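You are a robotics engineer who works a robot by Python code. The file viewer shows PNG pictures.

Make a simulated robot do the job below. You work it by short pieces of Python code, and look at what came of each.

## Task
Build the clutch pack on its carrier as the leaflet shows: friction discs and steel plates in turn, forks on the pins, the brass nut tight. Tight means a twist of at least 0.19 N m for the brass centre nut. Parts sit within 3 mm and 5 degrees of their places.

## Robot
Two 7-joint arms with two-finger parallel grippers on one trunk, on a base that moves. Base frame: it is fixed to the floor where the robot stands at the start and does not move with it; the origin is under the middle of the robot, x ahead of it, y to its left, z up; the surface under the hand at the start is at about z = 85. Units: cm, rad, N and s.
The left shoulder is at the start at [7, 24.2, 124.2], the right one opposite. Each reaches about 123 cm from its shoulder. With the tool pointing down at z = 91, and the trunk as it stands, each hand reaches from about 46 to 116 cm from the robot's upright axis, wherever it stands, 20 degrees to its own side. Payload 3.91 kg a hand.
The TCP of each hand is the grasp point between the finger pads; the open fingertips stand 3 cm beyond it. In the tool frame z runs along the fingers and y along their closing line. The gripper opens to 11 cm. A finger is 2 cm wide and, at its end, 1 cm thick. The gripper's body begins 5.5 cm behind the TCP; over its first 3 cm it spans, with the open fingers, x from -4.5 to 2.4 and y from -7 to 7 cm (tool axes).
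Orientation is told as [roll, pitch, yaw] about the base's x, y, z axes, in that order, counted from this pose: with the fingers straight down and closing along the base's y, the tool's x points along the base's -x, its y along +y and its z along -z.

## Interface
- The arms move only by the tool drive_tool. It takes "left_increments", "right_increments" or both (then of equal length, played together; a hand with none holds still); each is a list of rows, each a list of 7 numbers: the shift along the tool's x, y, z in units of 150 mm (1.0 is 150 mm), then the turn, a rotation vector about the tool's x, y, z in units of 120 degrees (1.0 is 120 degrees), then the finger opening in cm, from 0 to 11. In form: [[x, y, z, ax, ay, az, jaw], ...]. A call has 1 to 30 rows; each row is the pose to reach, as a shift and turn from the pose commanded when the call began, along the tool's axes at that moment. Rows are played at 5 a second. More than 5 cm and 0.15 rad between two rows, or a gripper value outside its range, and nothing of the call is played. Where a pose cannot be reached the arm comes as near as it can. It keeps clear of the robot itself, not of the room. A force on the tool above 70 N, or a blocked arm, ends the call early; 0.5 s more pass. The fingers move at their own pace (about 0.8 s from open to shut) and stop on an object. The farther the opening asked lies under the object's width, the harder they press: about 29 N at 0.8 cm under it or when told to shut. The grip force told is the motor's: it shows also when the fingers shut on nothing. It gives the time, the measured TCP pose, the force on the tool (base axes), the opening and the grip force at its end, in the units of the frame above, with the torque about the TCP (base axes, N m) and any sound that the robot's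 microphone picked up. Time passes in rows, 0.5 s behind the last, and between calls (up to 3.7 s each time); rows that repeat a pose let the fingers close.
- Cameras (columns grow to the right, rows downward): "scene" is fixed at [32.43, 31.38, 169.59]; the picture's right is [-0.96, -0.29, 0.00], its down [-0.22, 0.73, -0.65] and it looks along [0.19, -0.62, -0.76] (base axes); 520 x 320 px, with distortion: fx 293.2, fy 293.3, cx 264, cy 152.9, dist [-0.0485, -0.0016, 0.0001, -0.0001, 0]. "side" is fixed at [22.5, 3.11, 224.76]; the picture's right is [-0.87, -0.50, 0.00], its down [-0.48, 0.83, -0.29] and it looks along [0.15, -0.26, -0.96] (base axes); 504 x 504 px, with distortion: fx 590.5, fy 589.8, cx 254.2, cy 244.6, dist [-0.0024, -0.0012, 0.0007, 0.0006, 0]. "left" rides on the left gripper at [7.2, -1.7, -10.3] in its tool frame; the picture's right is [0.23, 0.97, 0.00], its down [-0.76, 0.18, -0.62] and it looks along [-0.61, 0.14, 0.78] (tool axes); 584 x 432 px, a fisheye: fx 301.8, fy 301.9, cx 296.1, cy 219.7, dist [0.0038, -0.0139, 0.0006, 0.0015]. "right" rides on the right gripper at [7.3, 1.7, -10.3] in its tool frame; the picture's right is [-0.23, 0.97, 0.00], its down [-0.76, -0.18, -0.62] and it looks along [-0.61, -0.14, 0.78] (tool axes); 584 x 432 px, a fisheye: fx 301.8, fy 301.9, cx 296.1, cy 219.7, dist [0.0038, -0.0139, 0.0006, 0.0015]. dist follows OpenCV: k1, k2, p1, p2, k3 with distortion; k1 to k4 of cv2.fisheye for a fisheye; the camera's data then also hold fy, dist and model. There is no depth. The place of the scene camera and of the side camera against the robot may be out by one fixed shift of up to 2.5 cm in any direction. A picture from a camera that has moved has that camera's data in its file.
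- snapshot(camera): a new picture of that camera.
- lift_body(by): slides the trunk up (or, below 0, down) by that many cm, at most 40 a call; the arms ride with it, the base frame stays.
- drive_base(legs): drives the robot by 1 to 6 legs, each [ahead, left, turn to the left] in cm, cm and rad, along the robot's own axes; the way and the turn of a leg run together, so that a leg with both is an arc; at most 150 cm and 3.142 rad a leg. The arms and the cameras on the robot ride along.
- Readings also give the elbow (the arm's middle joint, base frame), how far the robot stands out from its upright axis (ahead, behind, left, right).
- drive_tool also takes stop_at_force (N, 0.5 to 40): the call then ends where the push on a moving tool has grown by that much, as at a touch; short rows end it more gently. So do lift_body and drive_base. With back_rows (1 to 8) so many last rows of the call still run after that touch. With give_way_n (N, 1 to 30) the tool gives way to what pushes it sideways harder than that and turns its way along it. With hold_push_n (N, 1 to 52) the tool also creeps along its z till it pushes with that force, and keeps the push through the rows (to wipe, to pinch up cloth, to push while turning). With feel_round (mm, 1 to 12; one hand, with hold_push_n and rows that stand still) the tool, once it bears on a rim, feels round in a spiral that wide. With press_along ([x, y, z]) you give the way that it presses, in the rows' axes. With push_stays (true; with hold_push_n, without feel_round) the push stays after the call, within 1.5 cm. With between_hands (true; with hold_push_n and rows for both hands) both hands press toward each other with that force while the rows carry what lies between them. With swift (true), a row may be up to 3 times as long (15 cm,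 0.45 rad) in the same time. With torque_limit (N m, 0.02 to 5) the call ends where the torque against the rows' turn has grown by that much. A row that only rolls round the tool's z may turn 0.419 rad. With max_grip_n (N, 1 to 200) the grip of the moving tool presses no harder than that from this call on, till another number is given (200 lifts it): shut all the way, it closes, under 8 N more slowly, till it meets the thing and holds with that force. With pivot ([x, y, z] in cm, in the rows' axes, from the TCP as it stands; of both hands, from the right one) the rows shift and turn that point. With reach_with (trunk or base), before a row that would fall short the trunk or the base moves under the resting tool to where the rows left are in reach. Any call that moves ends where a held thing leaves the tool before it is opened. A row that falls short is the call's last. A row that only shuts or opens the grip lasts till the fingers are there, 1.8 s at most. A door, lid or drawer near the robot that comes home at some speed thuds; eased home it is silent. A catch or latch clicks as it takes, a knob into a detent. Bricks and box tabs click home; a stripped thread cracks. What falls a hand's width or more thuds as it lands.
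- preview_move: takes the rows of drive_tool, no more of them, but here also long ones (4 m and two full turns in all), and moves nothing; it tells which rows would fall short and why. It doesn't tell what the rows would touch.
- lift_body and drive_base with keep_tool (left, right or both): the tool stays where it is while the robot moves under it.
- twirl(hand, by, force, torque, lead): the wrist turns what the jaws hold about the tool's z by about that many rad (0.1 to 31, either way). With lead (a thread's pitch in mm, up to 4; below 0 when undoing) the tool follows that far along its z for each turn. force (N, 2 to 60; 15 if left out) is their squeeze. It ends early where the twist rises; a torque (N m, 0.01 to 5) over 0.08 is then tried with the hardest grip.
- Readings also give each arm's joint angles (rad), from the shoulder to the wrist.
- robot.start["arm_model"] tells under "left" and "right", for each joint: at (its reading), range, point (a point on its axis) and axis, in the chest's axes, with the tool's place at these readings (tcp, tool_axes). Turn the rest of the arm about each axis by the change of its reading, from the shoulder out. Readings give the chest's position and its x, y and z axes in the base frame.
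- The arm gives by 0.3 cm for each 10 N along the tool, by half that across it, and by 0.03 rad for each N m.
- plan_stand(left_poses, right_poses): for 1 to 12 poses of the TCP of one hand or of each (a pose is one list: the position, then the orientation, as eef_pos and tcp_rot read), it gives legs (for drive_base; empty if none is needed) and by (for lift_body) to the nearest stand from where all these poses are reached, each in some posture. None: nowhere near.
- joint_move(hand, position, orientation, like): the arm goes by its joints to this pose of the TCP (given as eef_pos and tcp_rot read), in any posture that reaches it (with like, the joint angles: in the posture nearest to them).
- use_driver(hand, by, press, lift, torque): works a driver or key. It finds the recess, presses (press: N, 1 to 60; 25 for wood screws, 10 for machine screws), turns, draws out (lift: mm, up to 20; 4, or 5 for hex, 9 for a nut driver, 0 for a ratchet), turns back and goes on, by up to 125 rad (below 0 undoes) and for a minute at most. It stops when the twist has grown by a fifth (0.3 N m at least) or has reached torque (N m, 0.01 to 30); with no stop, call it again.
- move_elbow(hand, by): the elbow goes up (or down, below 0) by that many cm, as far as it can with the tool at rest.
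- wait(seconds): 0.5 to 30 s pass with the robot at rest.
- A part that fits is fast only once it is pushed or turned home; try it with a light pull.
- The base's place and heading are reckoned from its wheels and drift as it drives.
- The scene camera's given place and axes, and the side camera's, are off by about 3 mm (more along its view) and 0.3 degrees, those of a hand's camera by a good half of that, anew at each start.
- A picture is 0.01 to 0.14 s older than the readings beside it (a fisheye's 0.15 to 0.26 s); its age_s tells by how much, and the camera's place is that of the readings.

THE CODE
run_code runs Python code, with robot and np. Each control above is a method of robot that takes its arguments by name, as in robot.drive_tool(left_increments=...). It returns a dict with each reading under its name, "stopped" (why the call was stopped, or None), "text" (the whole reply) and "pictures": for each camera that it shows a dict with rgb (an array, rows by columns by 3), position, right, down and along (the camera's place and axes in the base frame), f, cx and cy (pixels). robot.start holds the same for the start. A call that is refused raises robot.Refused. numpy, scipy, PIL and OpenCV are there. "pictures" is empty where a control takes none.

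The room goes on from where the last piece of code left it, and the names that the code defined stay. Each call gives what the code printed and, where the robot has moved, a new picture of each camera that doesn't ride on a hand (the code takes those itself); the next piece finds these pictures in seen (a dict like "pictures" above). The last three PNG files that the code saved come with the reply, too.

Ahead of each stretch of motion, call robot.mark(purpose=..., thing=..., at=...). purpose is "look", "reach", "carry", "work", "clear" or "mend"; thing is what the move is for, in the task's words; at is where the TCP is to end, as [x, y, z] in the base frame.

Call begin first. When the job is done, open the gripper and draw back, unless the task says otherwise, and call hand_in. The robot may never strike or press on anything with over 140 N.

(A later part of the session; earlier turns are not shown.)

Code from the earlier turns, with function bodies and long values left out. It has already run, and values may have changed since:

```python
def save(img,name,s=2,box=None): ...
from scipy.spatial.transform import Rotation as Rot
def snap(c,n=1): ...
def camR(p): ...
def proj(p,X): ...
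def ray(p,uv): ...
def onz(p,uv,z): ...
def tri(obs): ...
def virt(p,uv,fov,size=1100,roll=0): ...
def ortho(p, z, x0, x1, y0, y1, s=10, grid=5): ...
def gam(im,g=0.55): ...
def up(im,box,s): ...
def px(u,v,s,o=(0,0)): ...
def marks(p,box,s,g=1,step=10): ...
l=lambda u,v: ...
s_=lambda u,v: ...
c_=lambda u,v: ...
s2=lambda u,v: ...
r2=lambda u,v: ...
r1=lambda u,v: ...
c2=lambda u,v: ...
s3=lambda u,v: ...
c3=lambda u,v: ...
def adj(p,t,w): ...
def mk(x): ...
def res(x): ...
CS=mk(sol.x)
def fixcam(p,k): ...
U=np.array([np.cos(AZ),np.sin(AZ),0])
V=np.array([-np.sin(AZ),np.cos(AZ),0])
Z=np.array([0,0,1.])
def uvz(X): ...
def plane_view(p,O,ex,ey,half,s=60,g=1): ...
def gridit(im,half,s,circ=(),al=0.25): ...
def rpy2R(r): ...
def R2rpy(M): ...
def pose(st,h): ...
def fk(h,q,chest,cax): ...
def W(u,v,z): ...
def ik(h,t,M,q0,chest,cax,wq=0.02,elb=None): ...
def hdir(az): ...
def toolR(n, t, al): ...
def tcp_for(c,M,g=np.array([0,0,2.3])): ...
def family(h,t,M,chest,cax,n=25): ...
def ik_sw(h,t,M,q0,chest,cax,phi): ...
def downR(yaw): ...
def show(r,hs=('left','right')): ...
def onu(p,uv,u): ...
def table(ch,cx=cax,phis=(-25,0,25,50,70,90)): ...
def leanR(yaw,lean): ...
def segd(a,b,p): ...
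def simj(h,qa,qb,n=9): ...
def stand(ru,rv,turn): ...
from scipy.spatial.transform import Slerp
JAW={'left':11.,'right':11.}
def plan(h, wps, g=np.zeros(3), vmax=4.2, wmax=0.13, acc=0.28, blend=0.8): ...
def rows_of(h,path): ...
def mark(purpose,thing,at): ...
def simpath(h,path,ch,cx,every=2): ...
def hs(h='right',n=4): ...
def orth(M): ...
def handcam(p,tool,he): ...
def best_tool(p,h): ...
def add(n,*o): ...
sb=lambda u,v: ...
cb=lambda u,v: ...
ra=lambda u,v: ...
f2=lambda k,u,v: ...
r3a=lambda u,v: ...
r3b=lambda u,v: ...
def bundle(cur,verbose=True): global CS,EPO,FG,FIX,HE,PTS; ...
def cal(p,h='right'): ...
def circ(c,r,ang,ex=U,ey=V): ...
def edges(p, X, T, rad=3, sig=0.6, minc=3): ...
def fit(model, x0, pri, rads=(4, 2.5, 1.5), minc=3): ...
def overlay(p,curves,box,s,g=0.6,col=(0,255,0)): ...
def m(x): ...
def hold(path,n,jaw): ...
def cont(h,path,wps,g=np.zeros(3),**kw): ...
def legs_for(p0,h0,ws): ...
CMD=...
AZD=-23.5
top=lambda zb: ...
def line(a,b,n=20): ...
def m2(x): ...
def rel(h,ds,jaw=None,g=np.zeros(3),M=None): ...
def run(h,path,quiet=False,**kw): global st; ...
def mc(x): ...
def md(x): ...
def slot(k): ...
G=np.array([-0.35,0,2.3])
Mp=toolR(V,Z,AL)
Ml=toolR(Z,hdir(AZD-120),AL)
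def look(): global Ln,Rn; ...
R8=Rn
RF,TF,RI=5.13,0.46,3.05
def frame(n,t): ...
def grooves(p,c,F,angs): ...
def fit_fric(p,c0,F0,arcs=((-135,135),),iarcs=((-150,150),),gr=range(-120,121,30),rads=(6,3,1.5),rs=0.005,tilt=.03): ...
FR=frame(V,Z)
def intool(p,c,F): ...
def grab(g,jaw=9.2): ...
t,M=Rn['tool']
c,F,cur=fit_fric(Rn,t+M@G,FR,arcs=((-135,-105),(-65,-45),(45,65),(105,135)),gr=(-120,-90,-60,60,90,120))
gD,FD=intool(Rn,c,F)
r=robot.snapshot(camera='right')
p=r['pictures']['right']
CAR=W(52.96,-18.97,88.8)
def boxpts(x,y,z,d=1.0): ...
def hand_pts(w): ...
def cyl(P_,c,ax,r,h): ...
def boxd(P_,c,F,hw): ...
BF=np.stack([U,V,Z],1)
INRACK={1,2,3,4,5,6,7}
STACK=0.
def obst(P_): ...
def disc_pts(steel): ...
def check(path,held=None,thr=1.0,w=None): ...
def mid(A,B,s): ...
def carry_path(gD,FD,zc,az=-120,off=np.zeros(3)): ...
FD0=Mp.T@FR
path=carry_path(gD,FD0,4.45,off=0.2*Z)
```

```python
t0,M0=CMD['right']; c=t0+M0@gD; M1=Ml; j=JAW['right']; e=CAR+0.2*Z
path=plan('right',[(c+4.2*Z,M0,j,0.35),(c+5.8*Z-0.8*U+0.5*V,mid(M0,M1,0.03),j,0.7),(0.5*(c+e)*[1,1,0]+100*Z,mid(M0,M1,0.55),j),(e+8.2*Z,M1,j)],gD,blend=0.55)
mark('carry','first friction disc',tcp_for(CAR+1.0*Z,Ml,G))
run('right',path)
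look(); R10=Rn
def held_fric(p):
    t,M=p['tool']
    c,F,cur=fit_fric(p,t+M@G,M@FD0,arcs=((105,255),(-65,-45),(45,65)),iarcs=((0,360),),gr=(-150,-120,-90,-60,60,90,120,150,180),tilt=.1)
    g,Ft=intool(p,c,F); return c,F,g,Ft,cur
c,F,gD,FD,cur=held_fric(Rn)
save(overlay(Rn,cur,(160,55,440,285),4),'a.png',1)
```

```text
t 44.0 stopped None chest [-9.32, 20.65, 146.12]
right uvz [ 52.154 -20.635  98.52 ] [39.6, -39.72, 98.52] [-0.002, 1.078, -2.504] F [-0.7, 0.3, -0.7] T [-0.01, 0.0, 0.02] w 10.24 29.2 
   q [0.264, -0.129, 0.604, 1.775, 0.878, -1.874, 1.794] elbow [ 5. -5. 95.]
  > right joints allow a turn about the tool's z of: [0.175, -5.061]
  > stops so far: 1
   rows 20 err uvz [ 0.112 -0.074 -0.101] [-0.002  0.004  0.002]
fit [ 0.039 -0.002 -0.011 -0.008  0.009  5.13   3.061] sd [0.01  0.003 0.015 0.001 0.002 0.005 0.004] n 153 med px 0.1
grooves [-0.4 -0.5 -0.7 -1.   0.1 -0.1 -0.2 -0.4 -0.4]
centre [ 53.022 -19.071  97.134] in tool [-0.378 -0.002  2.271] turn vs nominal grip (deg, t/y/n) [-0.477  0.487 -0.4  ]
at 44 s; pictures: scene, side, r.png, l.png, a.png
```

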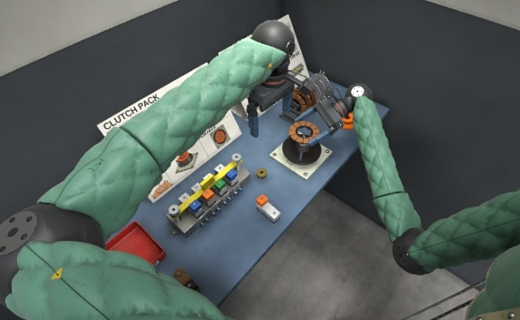

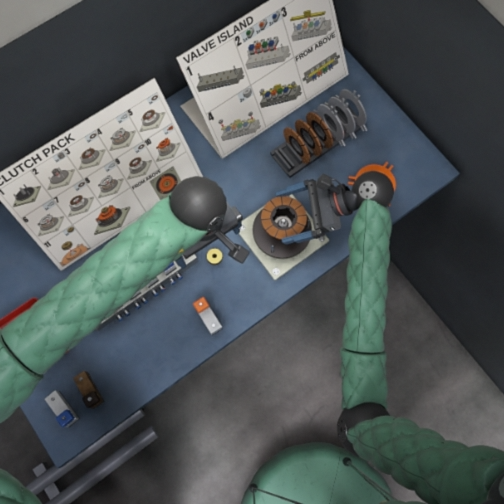

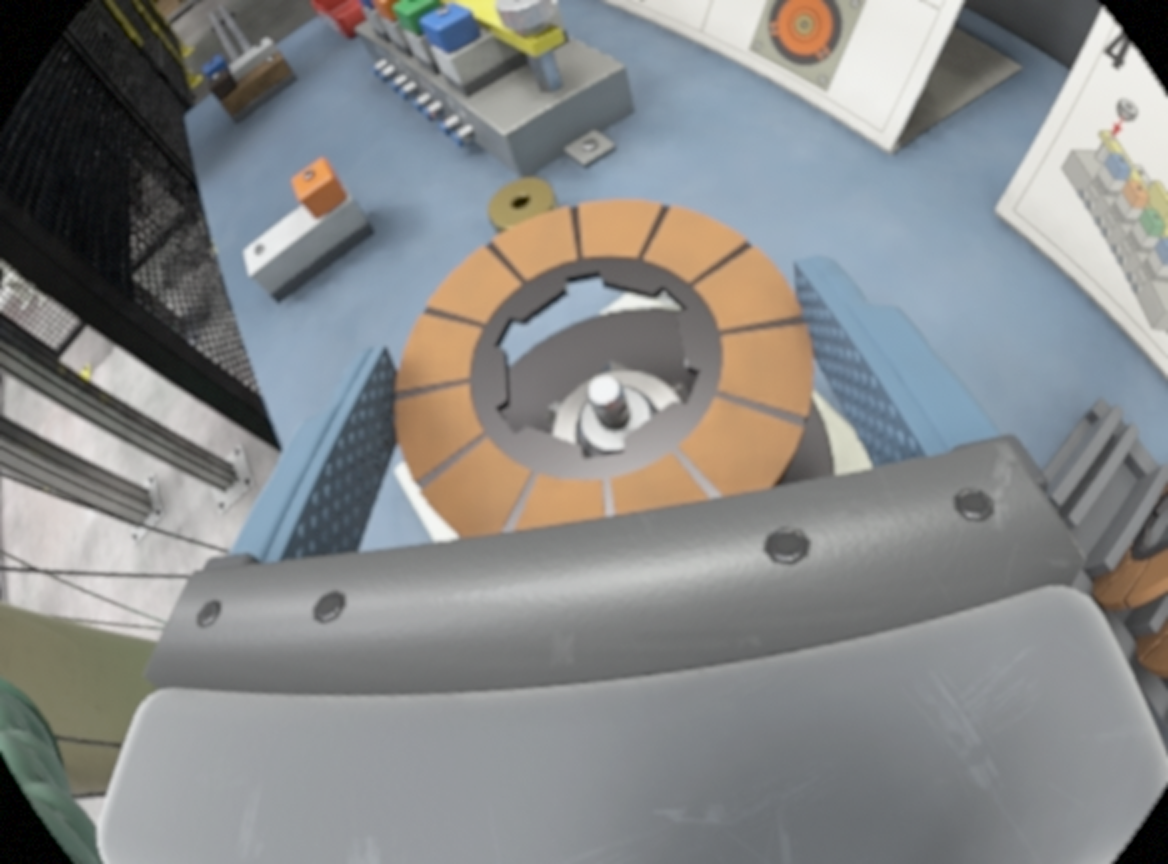

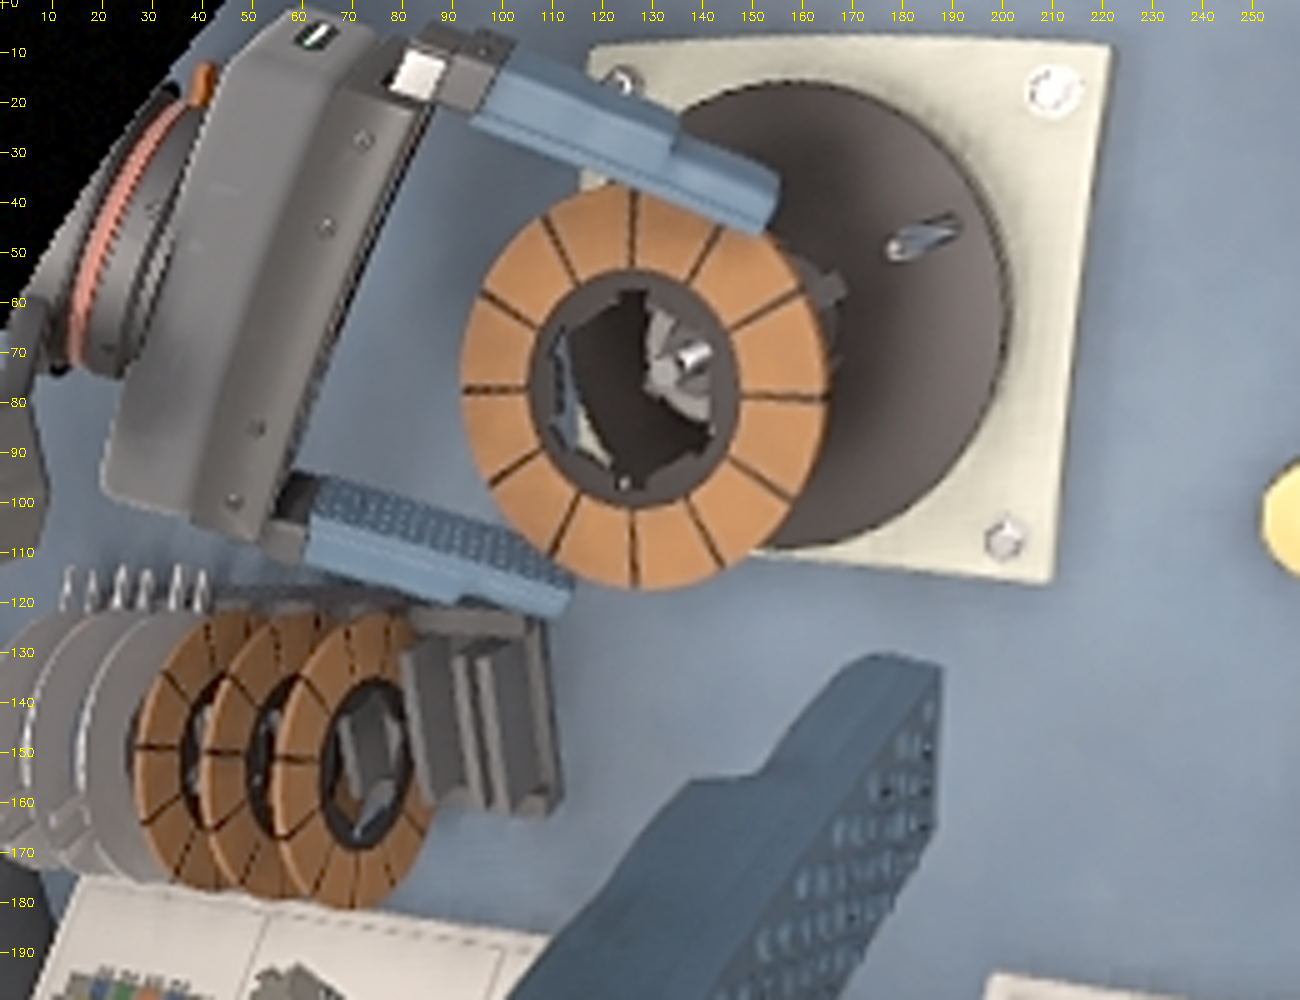

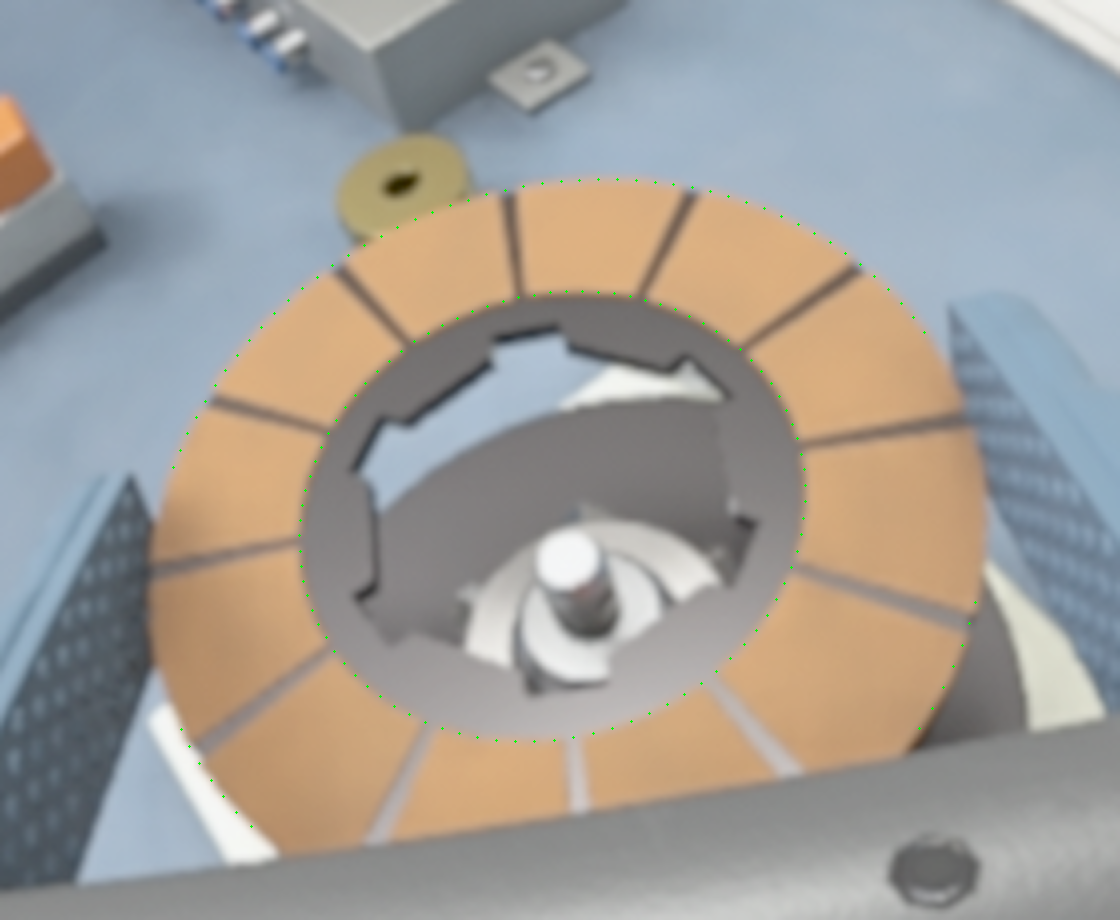

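```python
c0=uvz(CAR)
L5c=CS['L5']
xl=fit(lambda x:[(L5c,circ(W(*x[:3]),x[3],np.r_[10:30:3])),(L5c,circ(W(*x[:3]),x[3],np.r_[200:232:3])),(L5c,circ(W(*x[:3]),x[3],np.r_[255:345:3]))],[c0[0],c0[1],88.8,7.14],[.3,.3,.002,.01],(3,1.5))
print('stud in L at z95.55',uvz(onz(L5c,px(265,152,2),95.55)))
xh=fit(lambda x:[(Rn,circ(W(*x[:3]),2.07,np.r_[a+12:a+50:4])) for a in (0,60,120)]+[(Rn,circ(W(x[0],x[1],x[3]),x[4],np.r_[-10:160:15]))],[c0[0],c0[1],92.5,95.5,.45],[.3,.3,.03,.1,.1],(4,2,1.5))
def ml(x):
    f=W(*x)+F[:,2]*TF/2
    return [(Ln,circ(f,RF,np.r_[-55:70:4],F[:,0],F[:,1])),(Ln,circ(f,RF,np.r_[110:150:4],F[:,0],F[:,1])),(Ln,circ(f,RI,np.r_[0:360:6],F[:,0],F[:,1]))]
xl2=fit(ml,uvz(c),[.3,.3,.002],(3,1.5)); xl3=fit(ml,uvz(c),[.3,.3,.5],(3,1.5)); print(uvz(c))
save(np.hstack([gridit(plane_view(Rn,W(*xh[:3]),-V,U,3,110,0.8),3,110,(2.08,2.5)),gridit(plane_view(Rn,c+.1*Z,-V,U,3,110,0.8),3,110,(2.08,2.5))]),'a.png',1)
```

```text
fit [ 52.953 -18.983  88.8     7.143] sd [0.012 0.015 0.002 0.008] n 48 med px 0.09
stud in L at z95.55 [ 53.045 -18.92   95.55 ]
fit [ 53.06  -18.812  92.515  95.407   0.366] sd [0.008 0.018 0.028 0.044 0.013] n 37 med px 0.09
fit [ 52.861 -18.988  97.134] sd [0.009 0.01  0.002] n 101 med px 0.31
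fit [ 52.696 -18.567  97.744] sd [0.013 0.026 0.041] n 102 med px 0.1
[ 53.022 -19.071  97.134]
at 44 s; pictures: a.png
```

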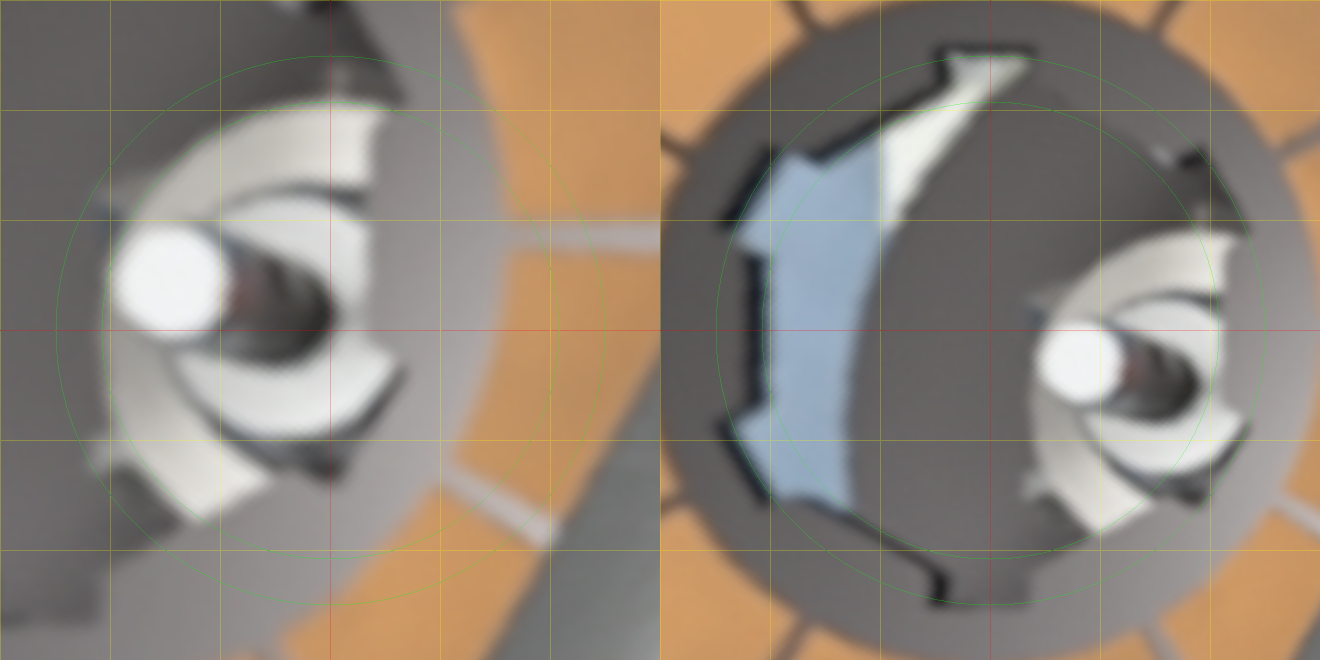

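```python
def ease(n): s=np.arange(1,n+1)/n; return 0.5-0.5*np.cos(np.pi*s)
def down(dlat,dz,n,M=None,nl=2):
    return rel('right',[dlat*min(1,(i+1)/nl)-dz*s*Z for i,s in enumerate(ease(n))],g=G,M=M)
run('right',down(W(0.08,0.18,0),3.9,6))
look(); R11=Rn
c,F,gD,FD,cur=held_fric(Rn)
def fit_hub(p,angs=(180,240,300),c=None):
    mm=lambda x:[(p,circ(W(*x[:3]),2.07,np.r_[a-48:a-10:4])) for a in angs]+[(p,circ(W(x[0],x[1],x[3]),x[4],np.r_[-10:160:15])),(p,circ(W(x[0],x[1],x[5]),x[6],np.r_[150:350:10]))]
    x=fit(mm,[c0[0],c0[1],92.5,95.45,.38,93.8,1.0],[.3,.3,.1,.1,.05,.1,.1],(4,2,1.5)); return x,[X for _,X in mm(x)]
xh,cur2=fit_hub(Rn,(240,300,360))
xl2=fit(ml,uvz(c),[.3,.3,.002],(3,1.5))
save(overlay(Rn,cur+cur2,(225,115,370,250),8,0.8),'a.png',1)
```

```text
t 45.8 stopped None chest [-9.34, 20.64, 146.08]
right uvz [ 52.193 -20.498  94.71 ] [39.69, -39.61, 94.71] [-0.002, 1.078, -2.504] F [0.0, -0.9, 0.4] T [-0.02, 0.04, 0.01] w 10.24 28.8 
   q [0.192, -0.049, 0.51, 1.717, 0.969, -1.745, 1.798] elbow [ 2. -9. 94.]
  > right joints allow a turn about the tool's z of: [0.698, -4.887]
  > stops so far: 1
   rows 6 err uvz [ 0.071 -0.117 -0.011] [-0.002  0.004  0.002]
fit [ 0.071  0.004  0.039 -0.008  0.     5.13   3.056] sd [0.01  0.003 0.016 0.001 0.002 0.005 0.004] n 153 med px 0.11
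grooves [-0.4 -0.5 -0.6 -0.8 -0.  -0.1 -0.1 -0.2 -0.3]
centre [ 53.152 -18.859  93.38 ] in tool [-0.349  0.004  2.219] turn vs nominal grip (deg, t/y/n) [-0.483  0.007 -0.3  ]
fit [ 53.079 -18.835  92.645  95.539   0.408  93.652   1.026] sd [0.007 0.017 0.044 0.03  0.011 0.031 0.007] n 44 med px 0.09
fit [ 52.901 -18.697  93.38 ] sd [0.009 0.009 0.002] n 102 med px 0.24
at 46 s; pictures: scene, side, r.png, l.png, a.png
```

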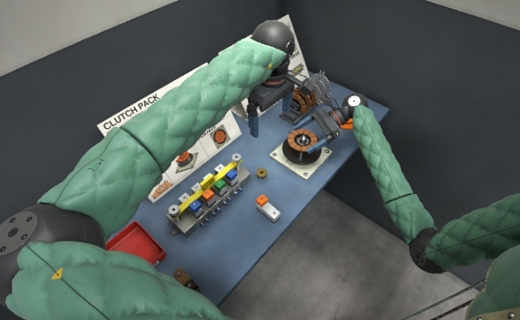

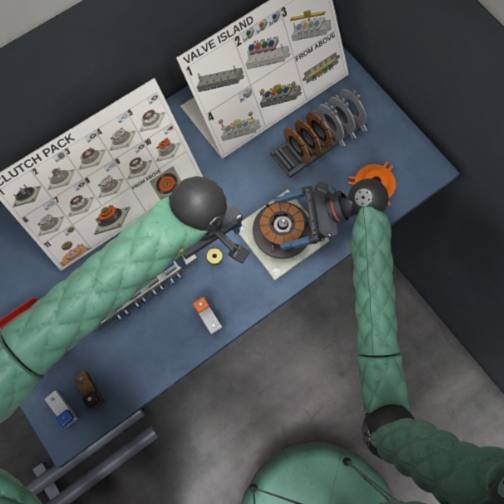

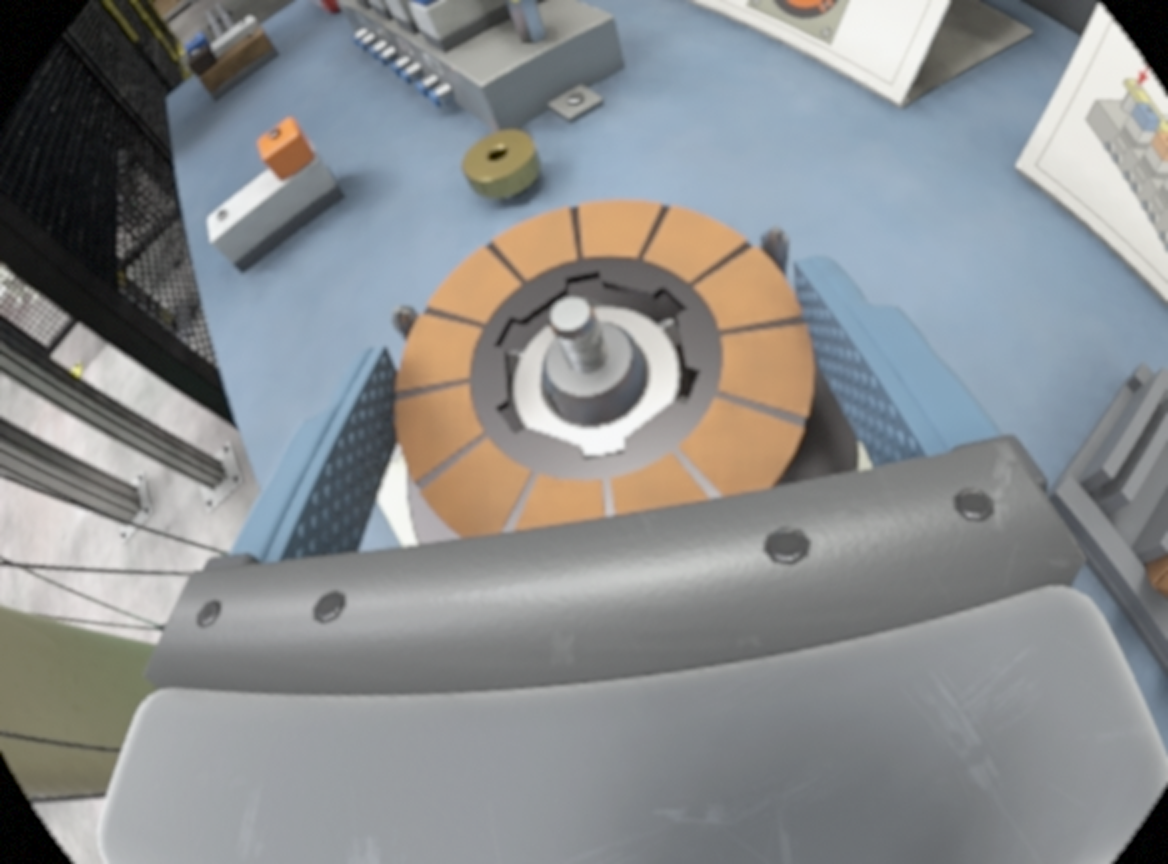

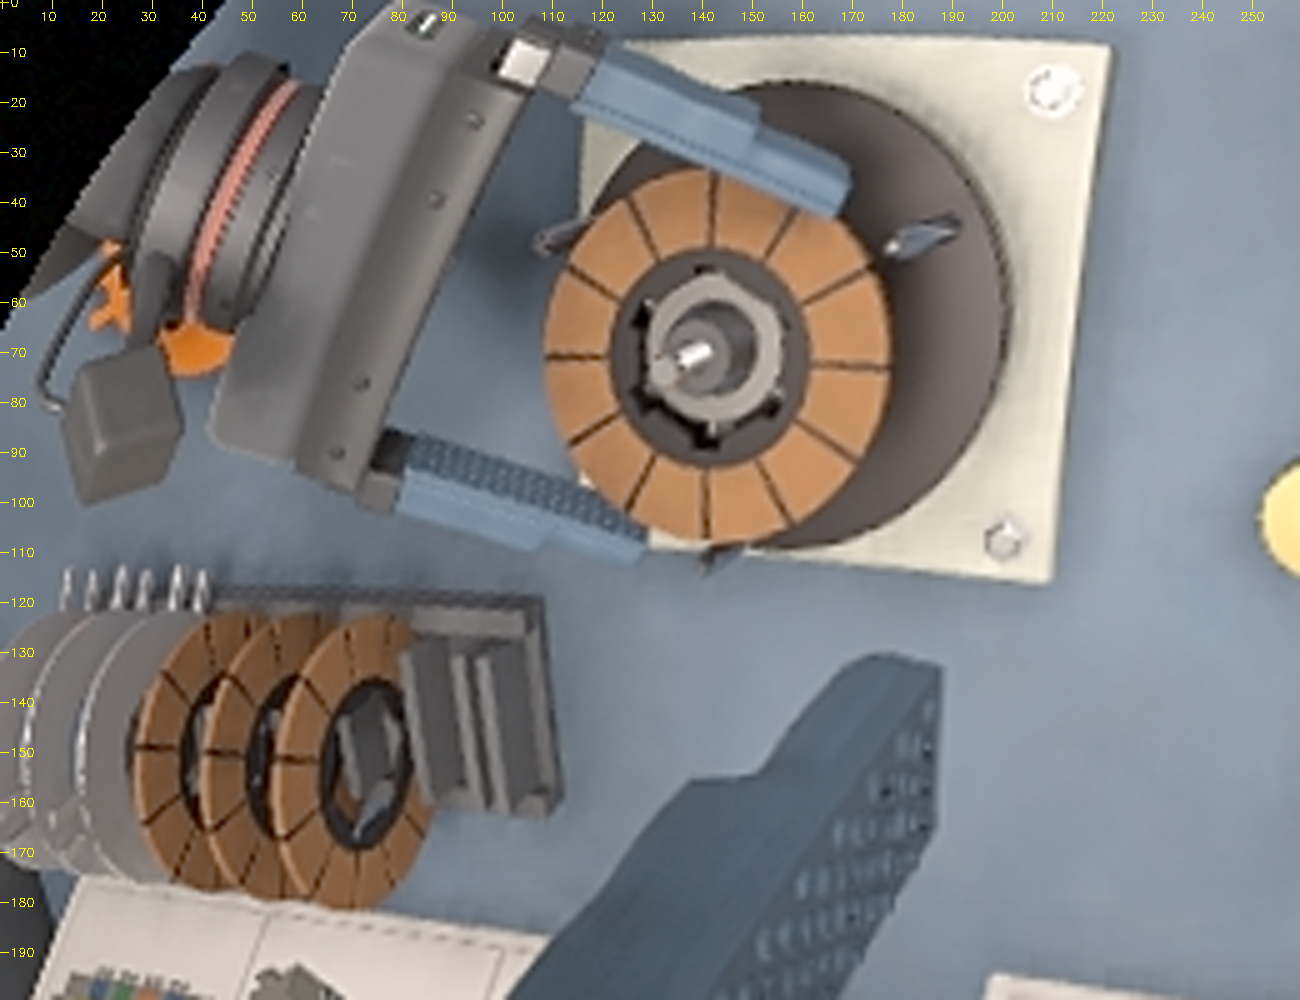

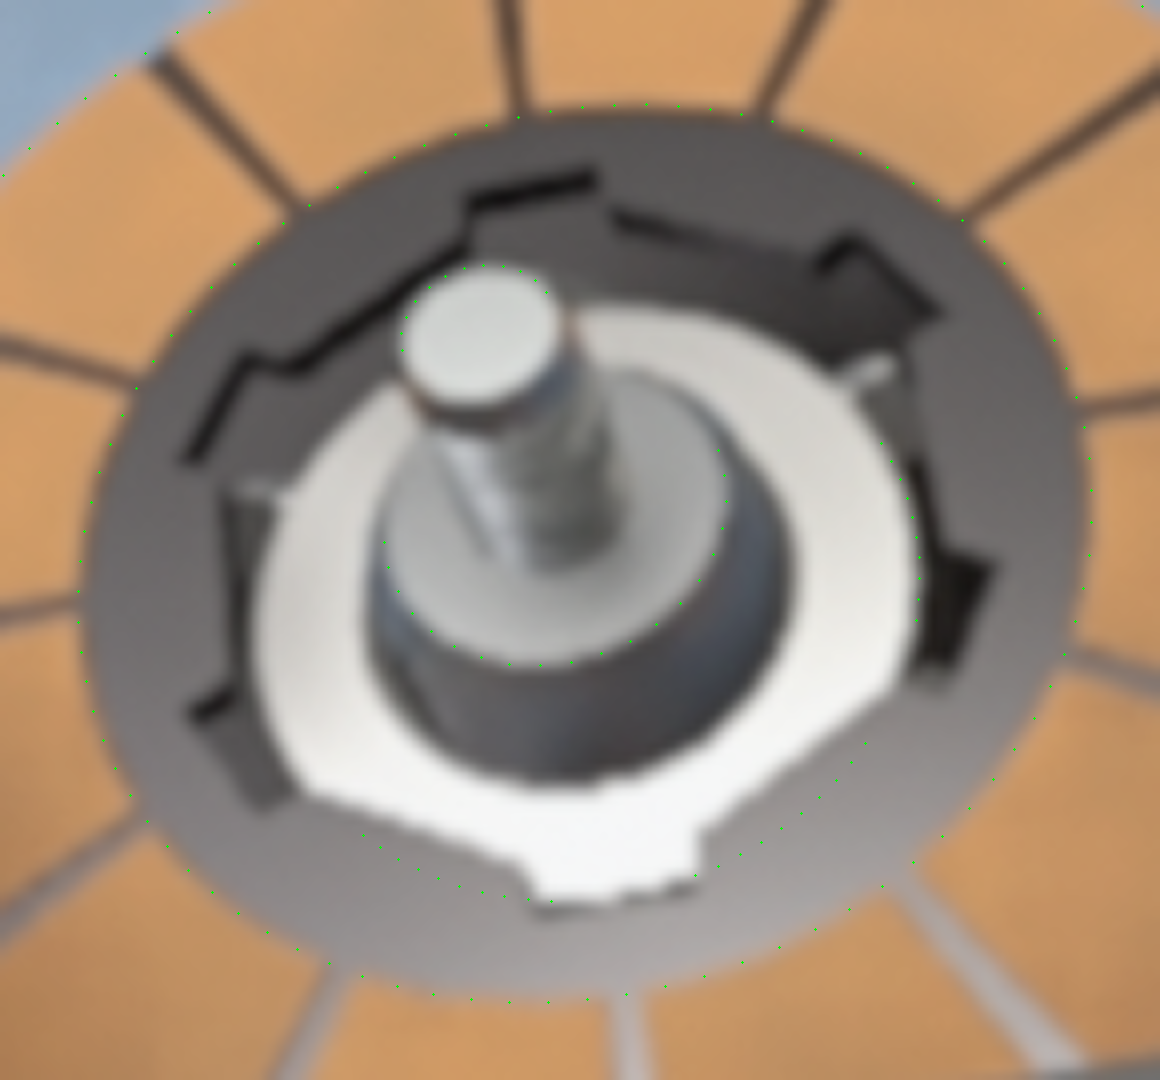

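```python
def fit_hub(p,arcs=((10,50),(95,112),(128,165),(-40,-10))):
    mm=lambda x:[(p,circ(W(*x[:3]),x[7],np.r_[a:b:4])) for a,b in arcs]+[(p,circ(W(x[0],x[1],x[3]),x[4],np.r_[0:360:15])),(p,circ(W(x[0],x[1],x[5]),x[6],np.r_[150:380:10]))]
    x=fit(mm,[c0[0],c0[1],92.55,95.5,.38,93.7,1.0,2.04],[.3,.3,.03,.1,.05,.1,.1,.05],(4,2,1.5)); return x,[X for _,X in mm(x)]
xh,cur2=fit_hub(Rn)
xlh=fit(lambda x:[(Ln,circ(W(*x[:3]),x[3],np.r_[a:b:5])) for a,b in ((10,50),(-45,-10),(-110,-85),(-170,-130))],[c0[0],c0[1],92.55,2.05],[.3,.3,.002,.02],(3,1.5))
xlf=fit(lambda x:[(Ln,circ(W(*x[:3]),x[3],np.r_[10:40:3])),(Ln,circ(W(*x[:3]),x[3],np.r_[185:205:3]))]+[(Ln,line(W(x[0]+a,x[1]+b,86),W(x[0]+a2,x[1]+b2,86))) for a,b,a2,b2 in ((-8,8.5,8,8.5),(-8.5,-8,-8.5,8),(8.5,1,8.5,8),(-4,-8.5,-1,-8.5))],[c0[0],c0[1],88.8,7.14],[.3,.3,.002,.01],(3,1.5))
Rr=adj(Rn,CAR+3.75*Z-W(*xh[:3]),[0,0,0]); Lr=adj(Ln,CAR+3.75*Z-W(*xlh[:3]),[0,0,0])
X,e=tri([(Rr,proj(Rn,c+TF/2*Z)),(Lr,proj(Ln,W(*xl2)+TF/2*Z))]); print('disc centre rel carrier',uvz(X-TF/2*Z-CAR),e,' right only',uvz(c-W(*xh[:3]))+[0,0,3.75])
```

```text
fit [ 53.076 -18.739  92.575  95.38    0.445  93.605   1.086   2.13 ] sd [0.006 0.017 0.028 0.025 0.004 0.031 0.007 0.006] n 79 med px 0.12
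fit [ 52.894 -19.021  92.55    2.067] sd [0.014 0.02  0.002 0.011] n 28 med px 0.09
fit [ 52.801 -18.905  88.8     7.153] sd [0.008 0.01  0.002 0.009] n 94 med px 0.12
disc centre rel carrier [0.127 0.114 4.166] [array([-0.3,  0.3]), array([-0. ,  0.2])]  right only [ 0.076 -0.12   4.555]
at 46 s; pictures: none, as the robot has not moved
```

```python
run('right',down(W(-0.1,-0.03,0),3.35,11),stop_at_force=5)
look(); R12=Rn
c,F,gD,FD,cur=held_fric(Rn)
xh,cur2=fit_hub(Rn,((10,30),(130,170),(190,230),(250,290),(310,350)))
save(overlay(Rn,cur+cur2,(225,95,370,250),7,0.8),'a.png',1)
```

```text
t 47.1 stopped stopped in row 4 (right hand): the force on the tool changed by as much as was asked; the commanded pose now lies on the row's line, as far along as the tool got chest [-9.31, 20.61, 146.07]
right uvz [ 52.22  -20.486  94.43 ] [39.72, -39.61, 94.43] [-0.004, 1.078, -2.504] F [-0.3, -0.4, -1.1] T [0.0, 0.01, -0.04] w 10.24 29.4 
   q [0.19, -0.047, 0.51, 1.714, 0.97, -1.744, 1.794] elbow [ 2. -9. 94.]
  > right joints allow a turn about the tool's z of: [0.698, -4.887]
  > stops so far: 1
  > stopped in row 4 (right hand): the force on the tool changed by as much as was asked; the commanded pose now lies on the row's line, as far along as the tool got
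   rows 11 err uvz [ 0.199 -0.076  3.059] [-0.001  0.004  0.004]
fit [ 0.084  0.007  0.082 -0.006 -0.067  5.13   3.046] sd [0.01  0.003 0.016 0.001 0.001 0.005 0.004] n 154 med px 0.09
grooves [-0.4 -0.5 -0.5 -0.5 -0.2 -0.1 -0.1 -0.2 -0.3]
centre [ 53.085 -18.971  93.031] in tool [-0.317  0.007  2.188] turn vs nominal grip (deg, t/y/n) [-0.35 -3.83 -0.3 ]
fit [ 53.125 -18.833  92.584  95.306   0.437  93.5     1.063   2.062] sd [0.006 0.018 0.028 0.025 0.004 0.032 0.007 0.007] n 88 med px 0.22
at 47 s; pictures: scene, side, r.png, l.png, a.png
```

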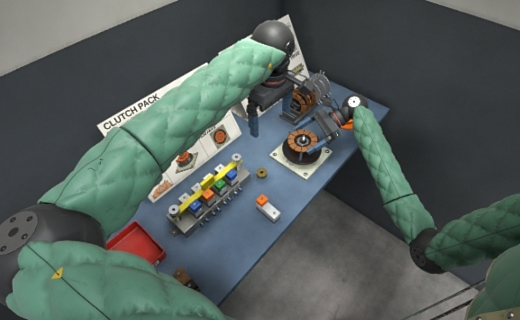

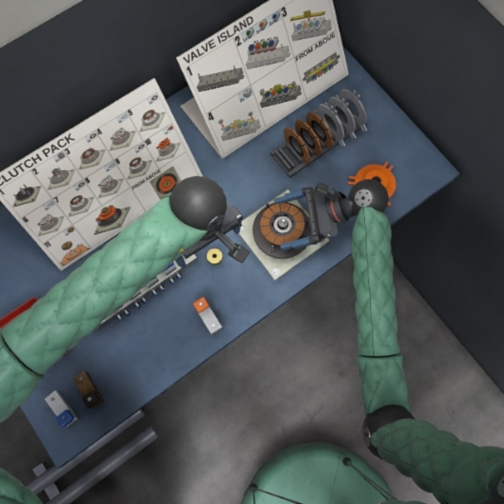

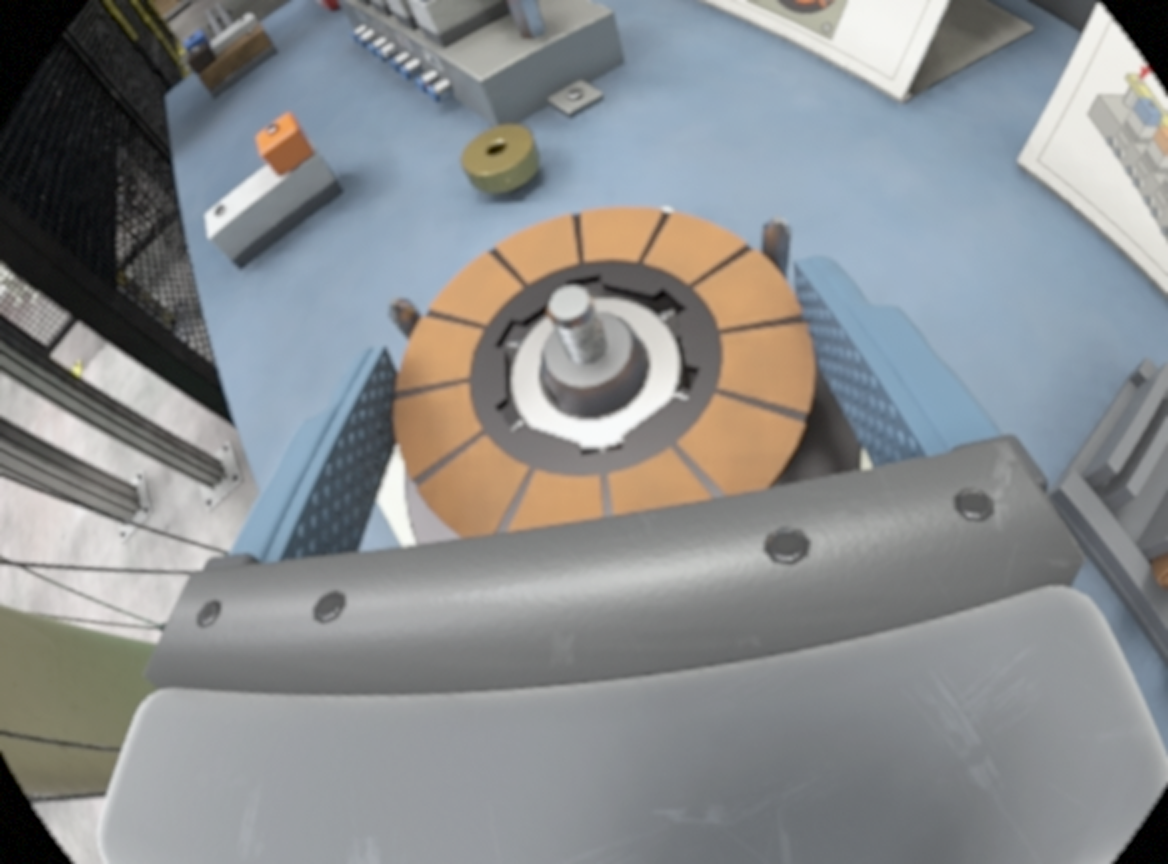

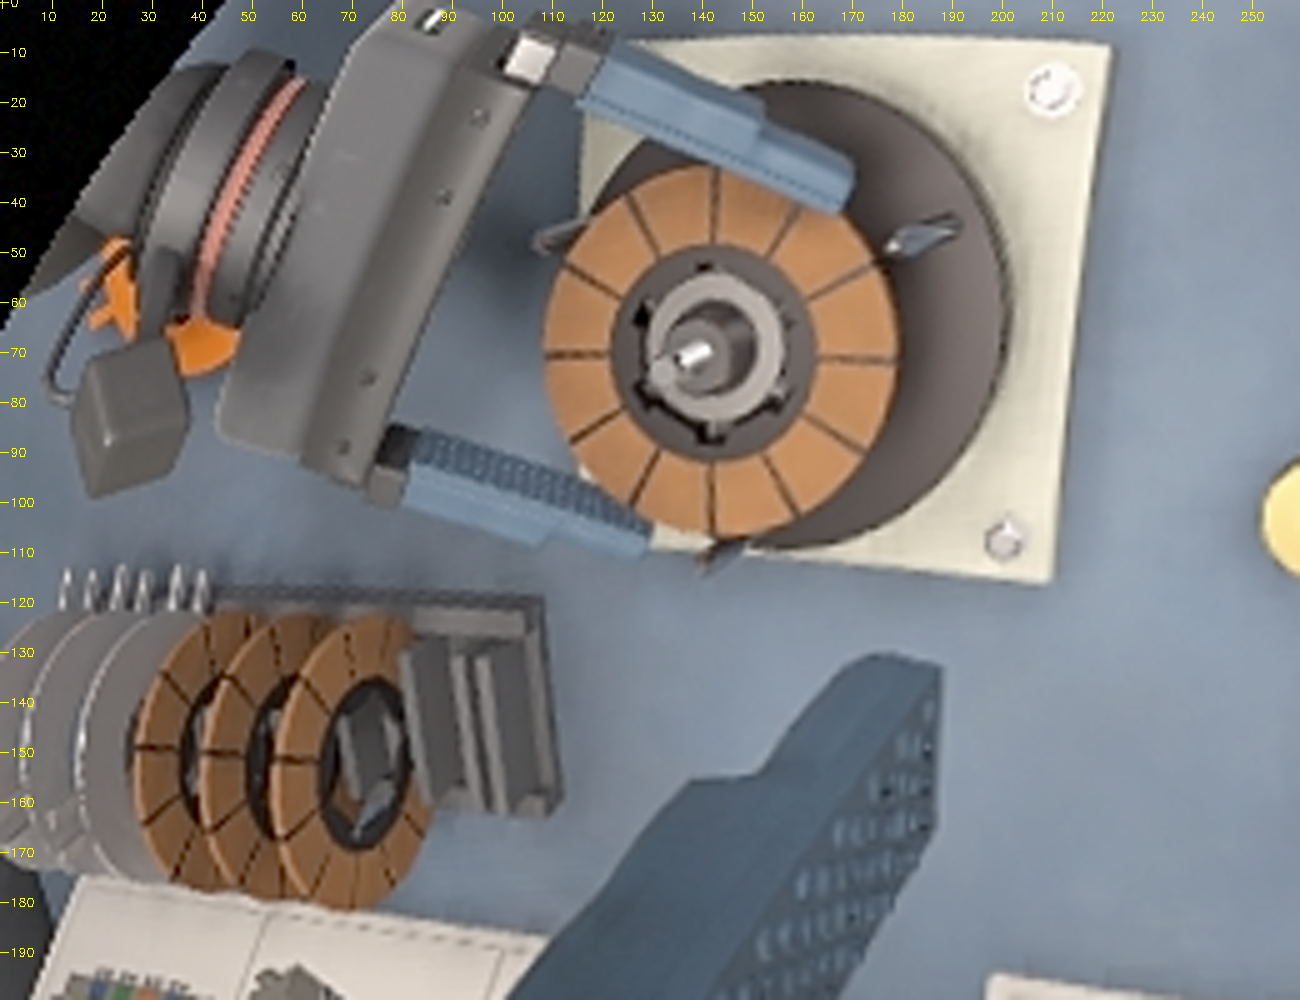

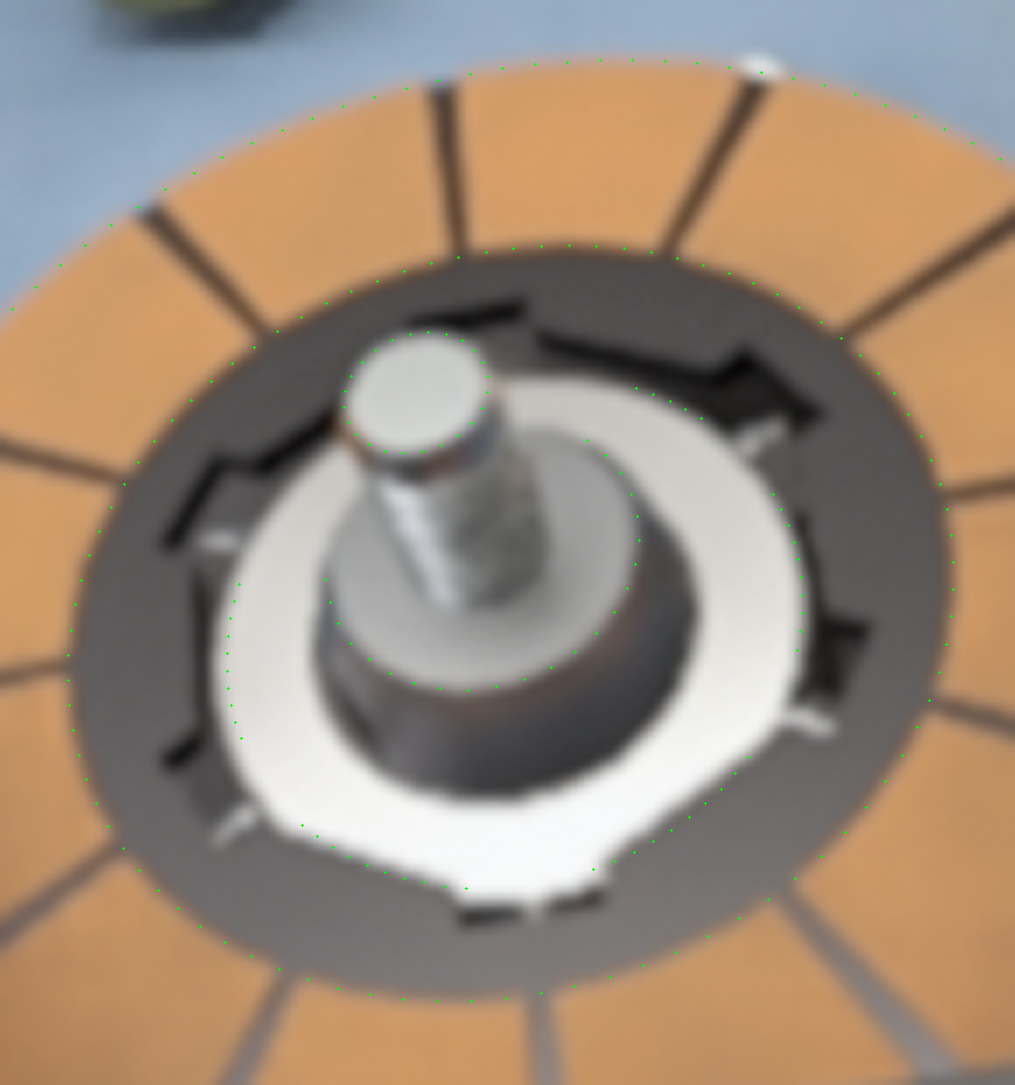

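```python
RF,RI=5.24,3.12; GM=np.array([-0.52,-0.03,2.5])
def held_fric(p):
    t,M=p['tool']
    c,F,cur=fit_fric(p,t+M@GM,M@FD0,arcs=((105,255),(-65,-45),(45,65)),iarcs=((0,360),),gr=(-150,-120,-90,-60,60,90,120,150,180),tilt=.1)
    g,Ft=intool(p,c,F); return c,F,g,Ft,cur
def joint_fric(arcs=((10,50),(95,112),(128,165),(-40,-10))):
    global c,F,gD,FD
    c,F,gD,FD,cur=held_fric(Rn)
    xh,cur2=fit_hub(Rn,arcs)
    mlh=lambda x:[(Ln,circ(W(*x[:3]),x[3],np.r_[a:b:5])) for a,b in ((10,50),(-45,-10),(-110,-85),(-170,-130))]
    xlh=fit(mlh,[c0[0],c0[1],92.55,2.06],[.3,.3,.002,.02],(3,1.5))
    xl2=fit(ml,uvz(c),[.3,.3,.3],(3,1.5))
    Rr=adj(Rn,CAR+3.75*Z-W(*xh[:3]),[0,0,0]); Lr=adj(Ln,CAR+3.75*Z-W(*xlh[:3]),[0,0,0])
    X,e=tri([(Rr,proj(Rn,c+TF/2*Z)),(Lr,proj(Ln,W(*xl2)+TF/2*Z))]); o=uvz(X-TF/2*Z-CAR)
    print('DISC rel carrier',o,e,' right only',uvz(c-W(*xh[:3]))+[0,0,3.75],'left only',xl2-xlh[:3]+[0,0,3.75],'az',np.degrees(np.arctan2(F[:,0]@V,F[:,0]@U)),'n',uvz(F[:,2]))
    save(np.hstack([overlay(Rn,cur+cur2,(230,110,365,245),5,0.8),overlay(Ln,[X for _,X in ml(xl2)+mlh(xlh)],(103,33,178,108),9,0.8)]),'a.png',1)
    return o
o=joint_fric()
print(uvz(CMD['right'][0]))
```

```text
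fit [ 0.019  0.001  0.07  -0.007 -0.067  5.24   3.111] sd [0.01  0.003 0.016 0.001 0.001 0.005 0.004] n 154 med px 0.09
grooves [-0.4 -0.5 -0.5 -0.5 -0.2 -0.1 -0.1 -0.2 -0.3]
centre [ 53.133 -18.814  92.775] in tool [-0.467 -0.029  2.45 ] turn vs nominal grip (deg, t/y/n) [-0.364 -3.841 -0.3  ]
fit [ 53.081 -18.852  92.577  95.34    0.435  93.585   1.083   2.111] sd [0.007 0.018 0.028 0.025 0.005 0.032 0.007 0.007] n 79 med px 0.24
fit [ 52.862 -19.009  92.55    2.078] sd [0.014 0.02  0.002 0.01 ] n 28 med px 0.05
fit [ 52.912 -18.837  92.8  ] sd [0.012 0.027 0.048] n 102 med px 0.07
DISC rel carrier [0.078 0.098 3.851] [array([ 0.1, -0.1]), array([ 0. , -0.1])]  right only [0.052 0.038 3.948] left only [0.05  0.172 4.   ] az -120.12290418638729 n [0.043 0.057 0.997]
[ 52.021 -20.411  94.43 ]
at 47 s; pictures: a.png
```

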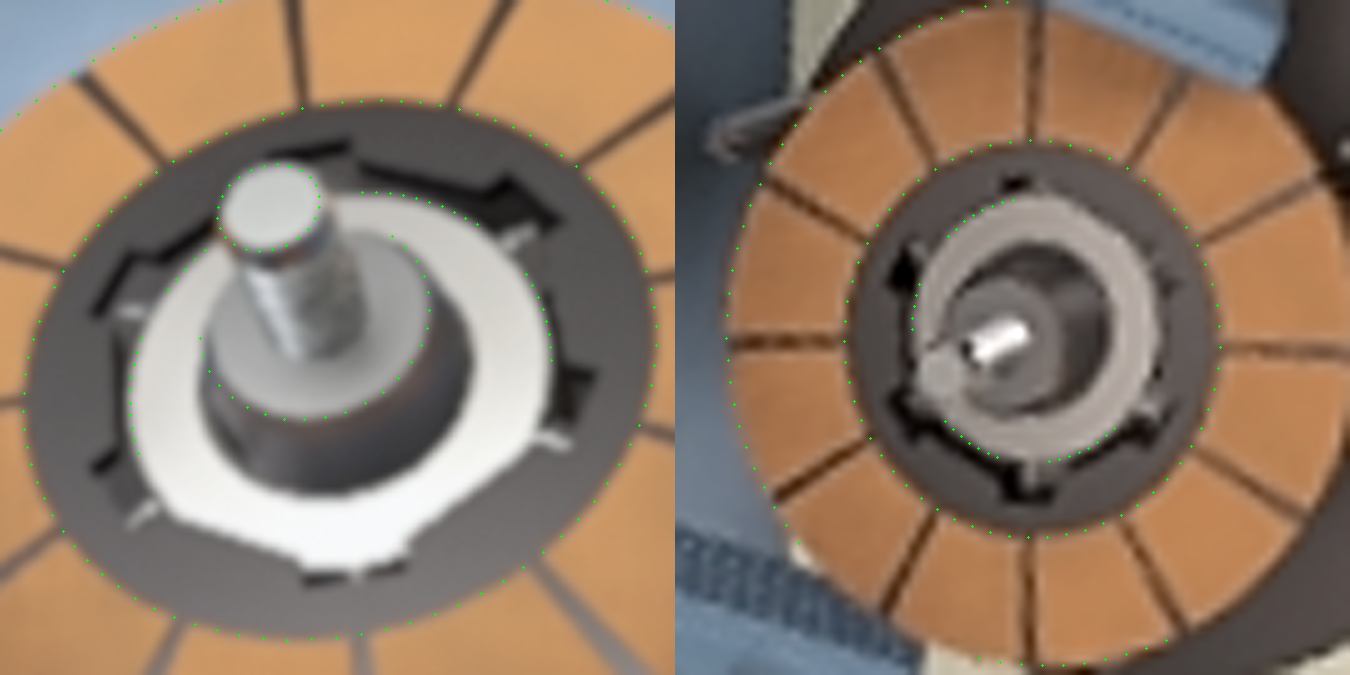

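```python
d=W(-0.09,-0.12,0)
run('right',rel('right',[d])+down(d,3.0,10,nl=1),stop_at_force=6)
look()
o=joint_fric(((10,50),(130,170),(190,230),(310,350)))
```

```text
t 49.6 stopped None chest [-9.34, 20.64, 146.07]
right uvz [ 52.047 -20.616  91.29 ] [39.51, -39.66, 91.29] [-0.002, 1.078, -2.504] F [-0.5, 1.0, -1.1] T [-0.02, -0.02, 0.01] w 10.24 29.4 
   q [0.176, -0.045, 0.511, 1.667, 0.972, -1.71, 1.745] elbow [ 0. -9. 94.]
  > right joints allow a turn about the tool's z of: [0.873, -4.887]
  > stops so far: 1
   rows 11 err uvz [ 0.116 -0.085 -0.14 ] [-0.002  0.004  0.002]
fit [ 0.004 -0.     0.077 -0.005 -0.057  5.24   3.117] sd [0.01  0.003 0.015 0.001 0.002 0.005 0.004] n 131 med px 0.1
grooves [-8.  -0.2 -0.3 -0.5 -0.3 -0.4 -0.6 -0.8  7. ]
centre [ 52.972 -18.926  89.728] in tool [-0.454 -0.03   2.46 ] turn vs nominal grip (deg, t/y/n) [-0.302 -3.272 -0.4  ]
fit [ 52.963 -19.067  92.566  95.381   0.382  93.629   1.02    2.077] sd [0.007 0.022 0.028 0.021 0.005 0.027 0.006 0.007] n 82 med px 0.19
fit [ 52.798 -18.978  92.55    2.091] sd [0.013 0.019 0.002 0.01 ] n 28 med px 0.06
fit [ 52.739 -18.955  89.949] sd [0.013 0.028 0.053] n 97 med px 0.08
DISC rel carrier [-0.042  0.01   1.123] [array([-0.2,  0.2]), array([-0. ,  0.1])]  right only [0.009 0.141 0.912] left only [-0.059  0.023  1.149] az -120.24120098009872 n [0.036 0.049 0.998]
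at 50 s; pictures: scene, side, r.png, l.png, a.png
```

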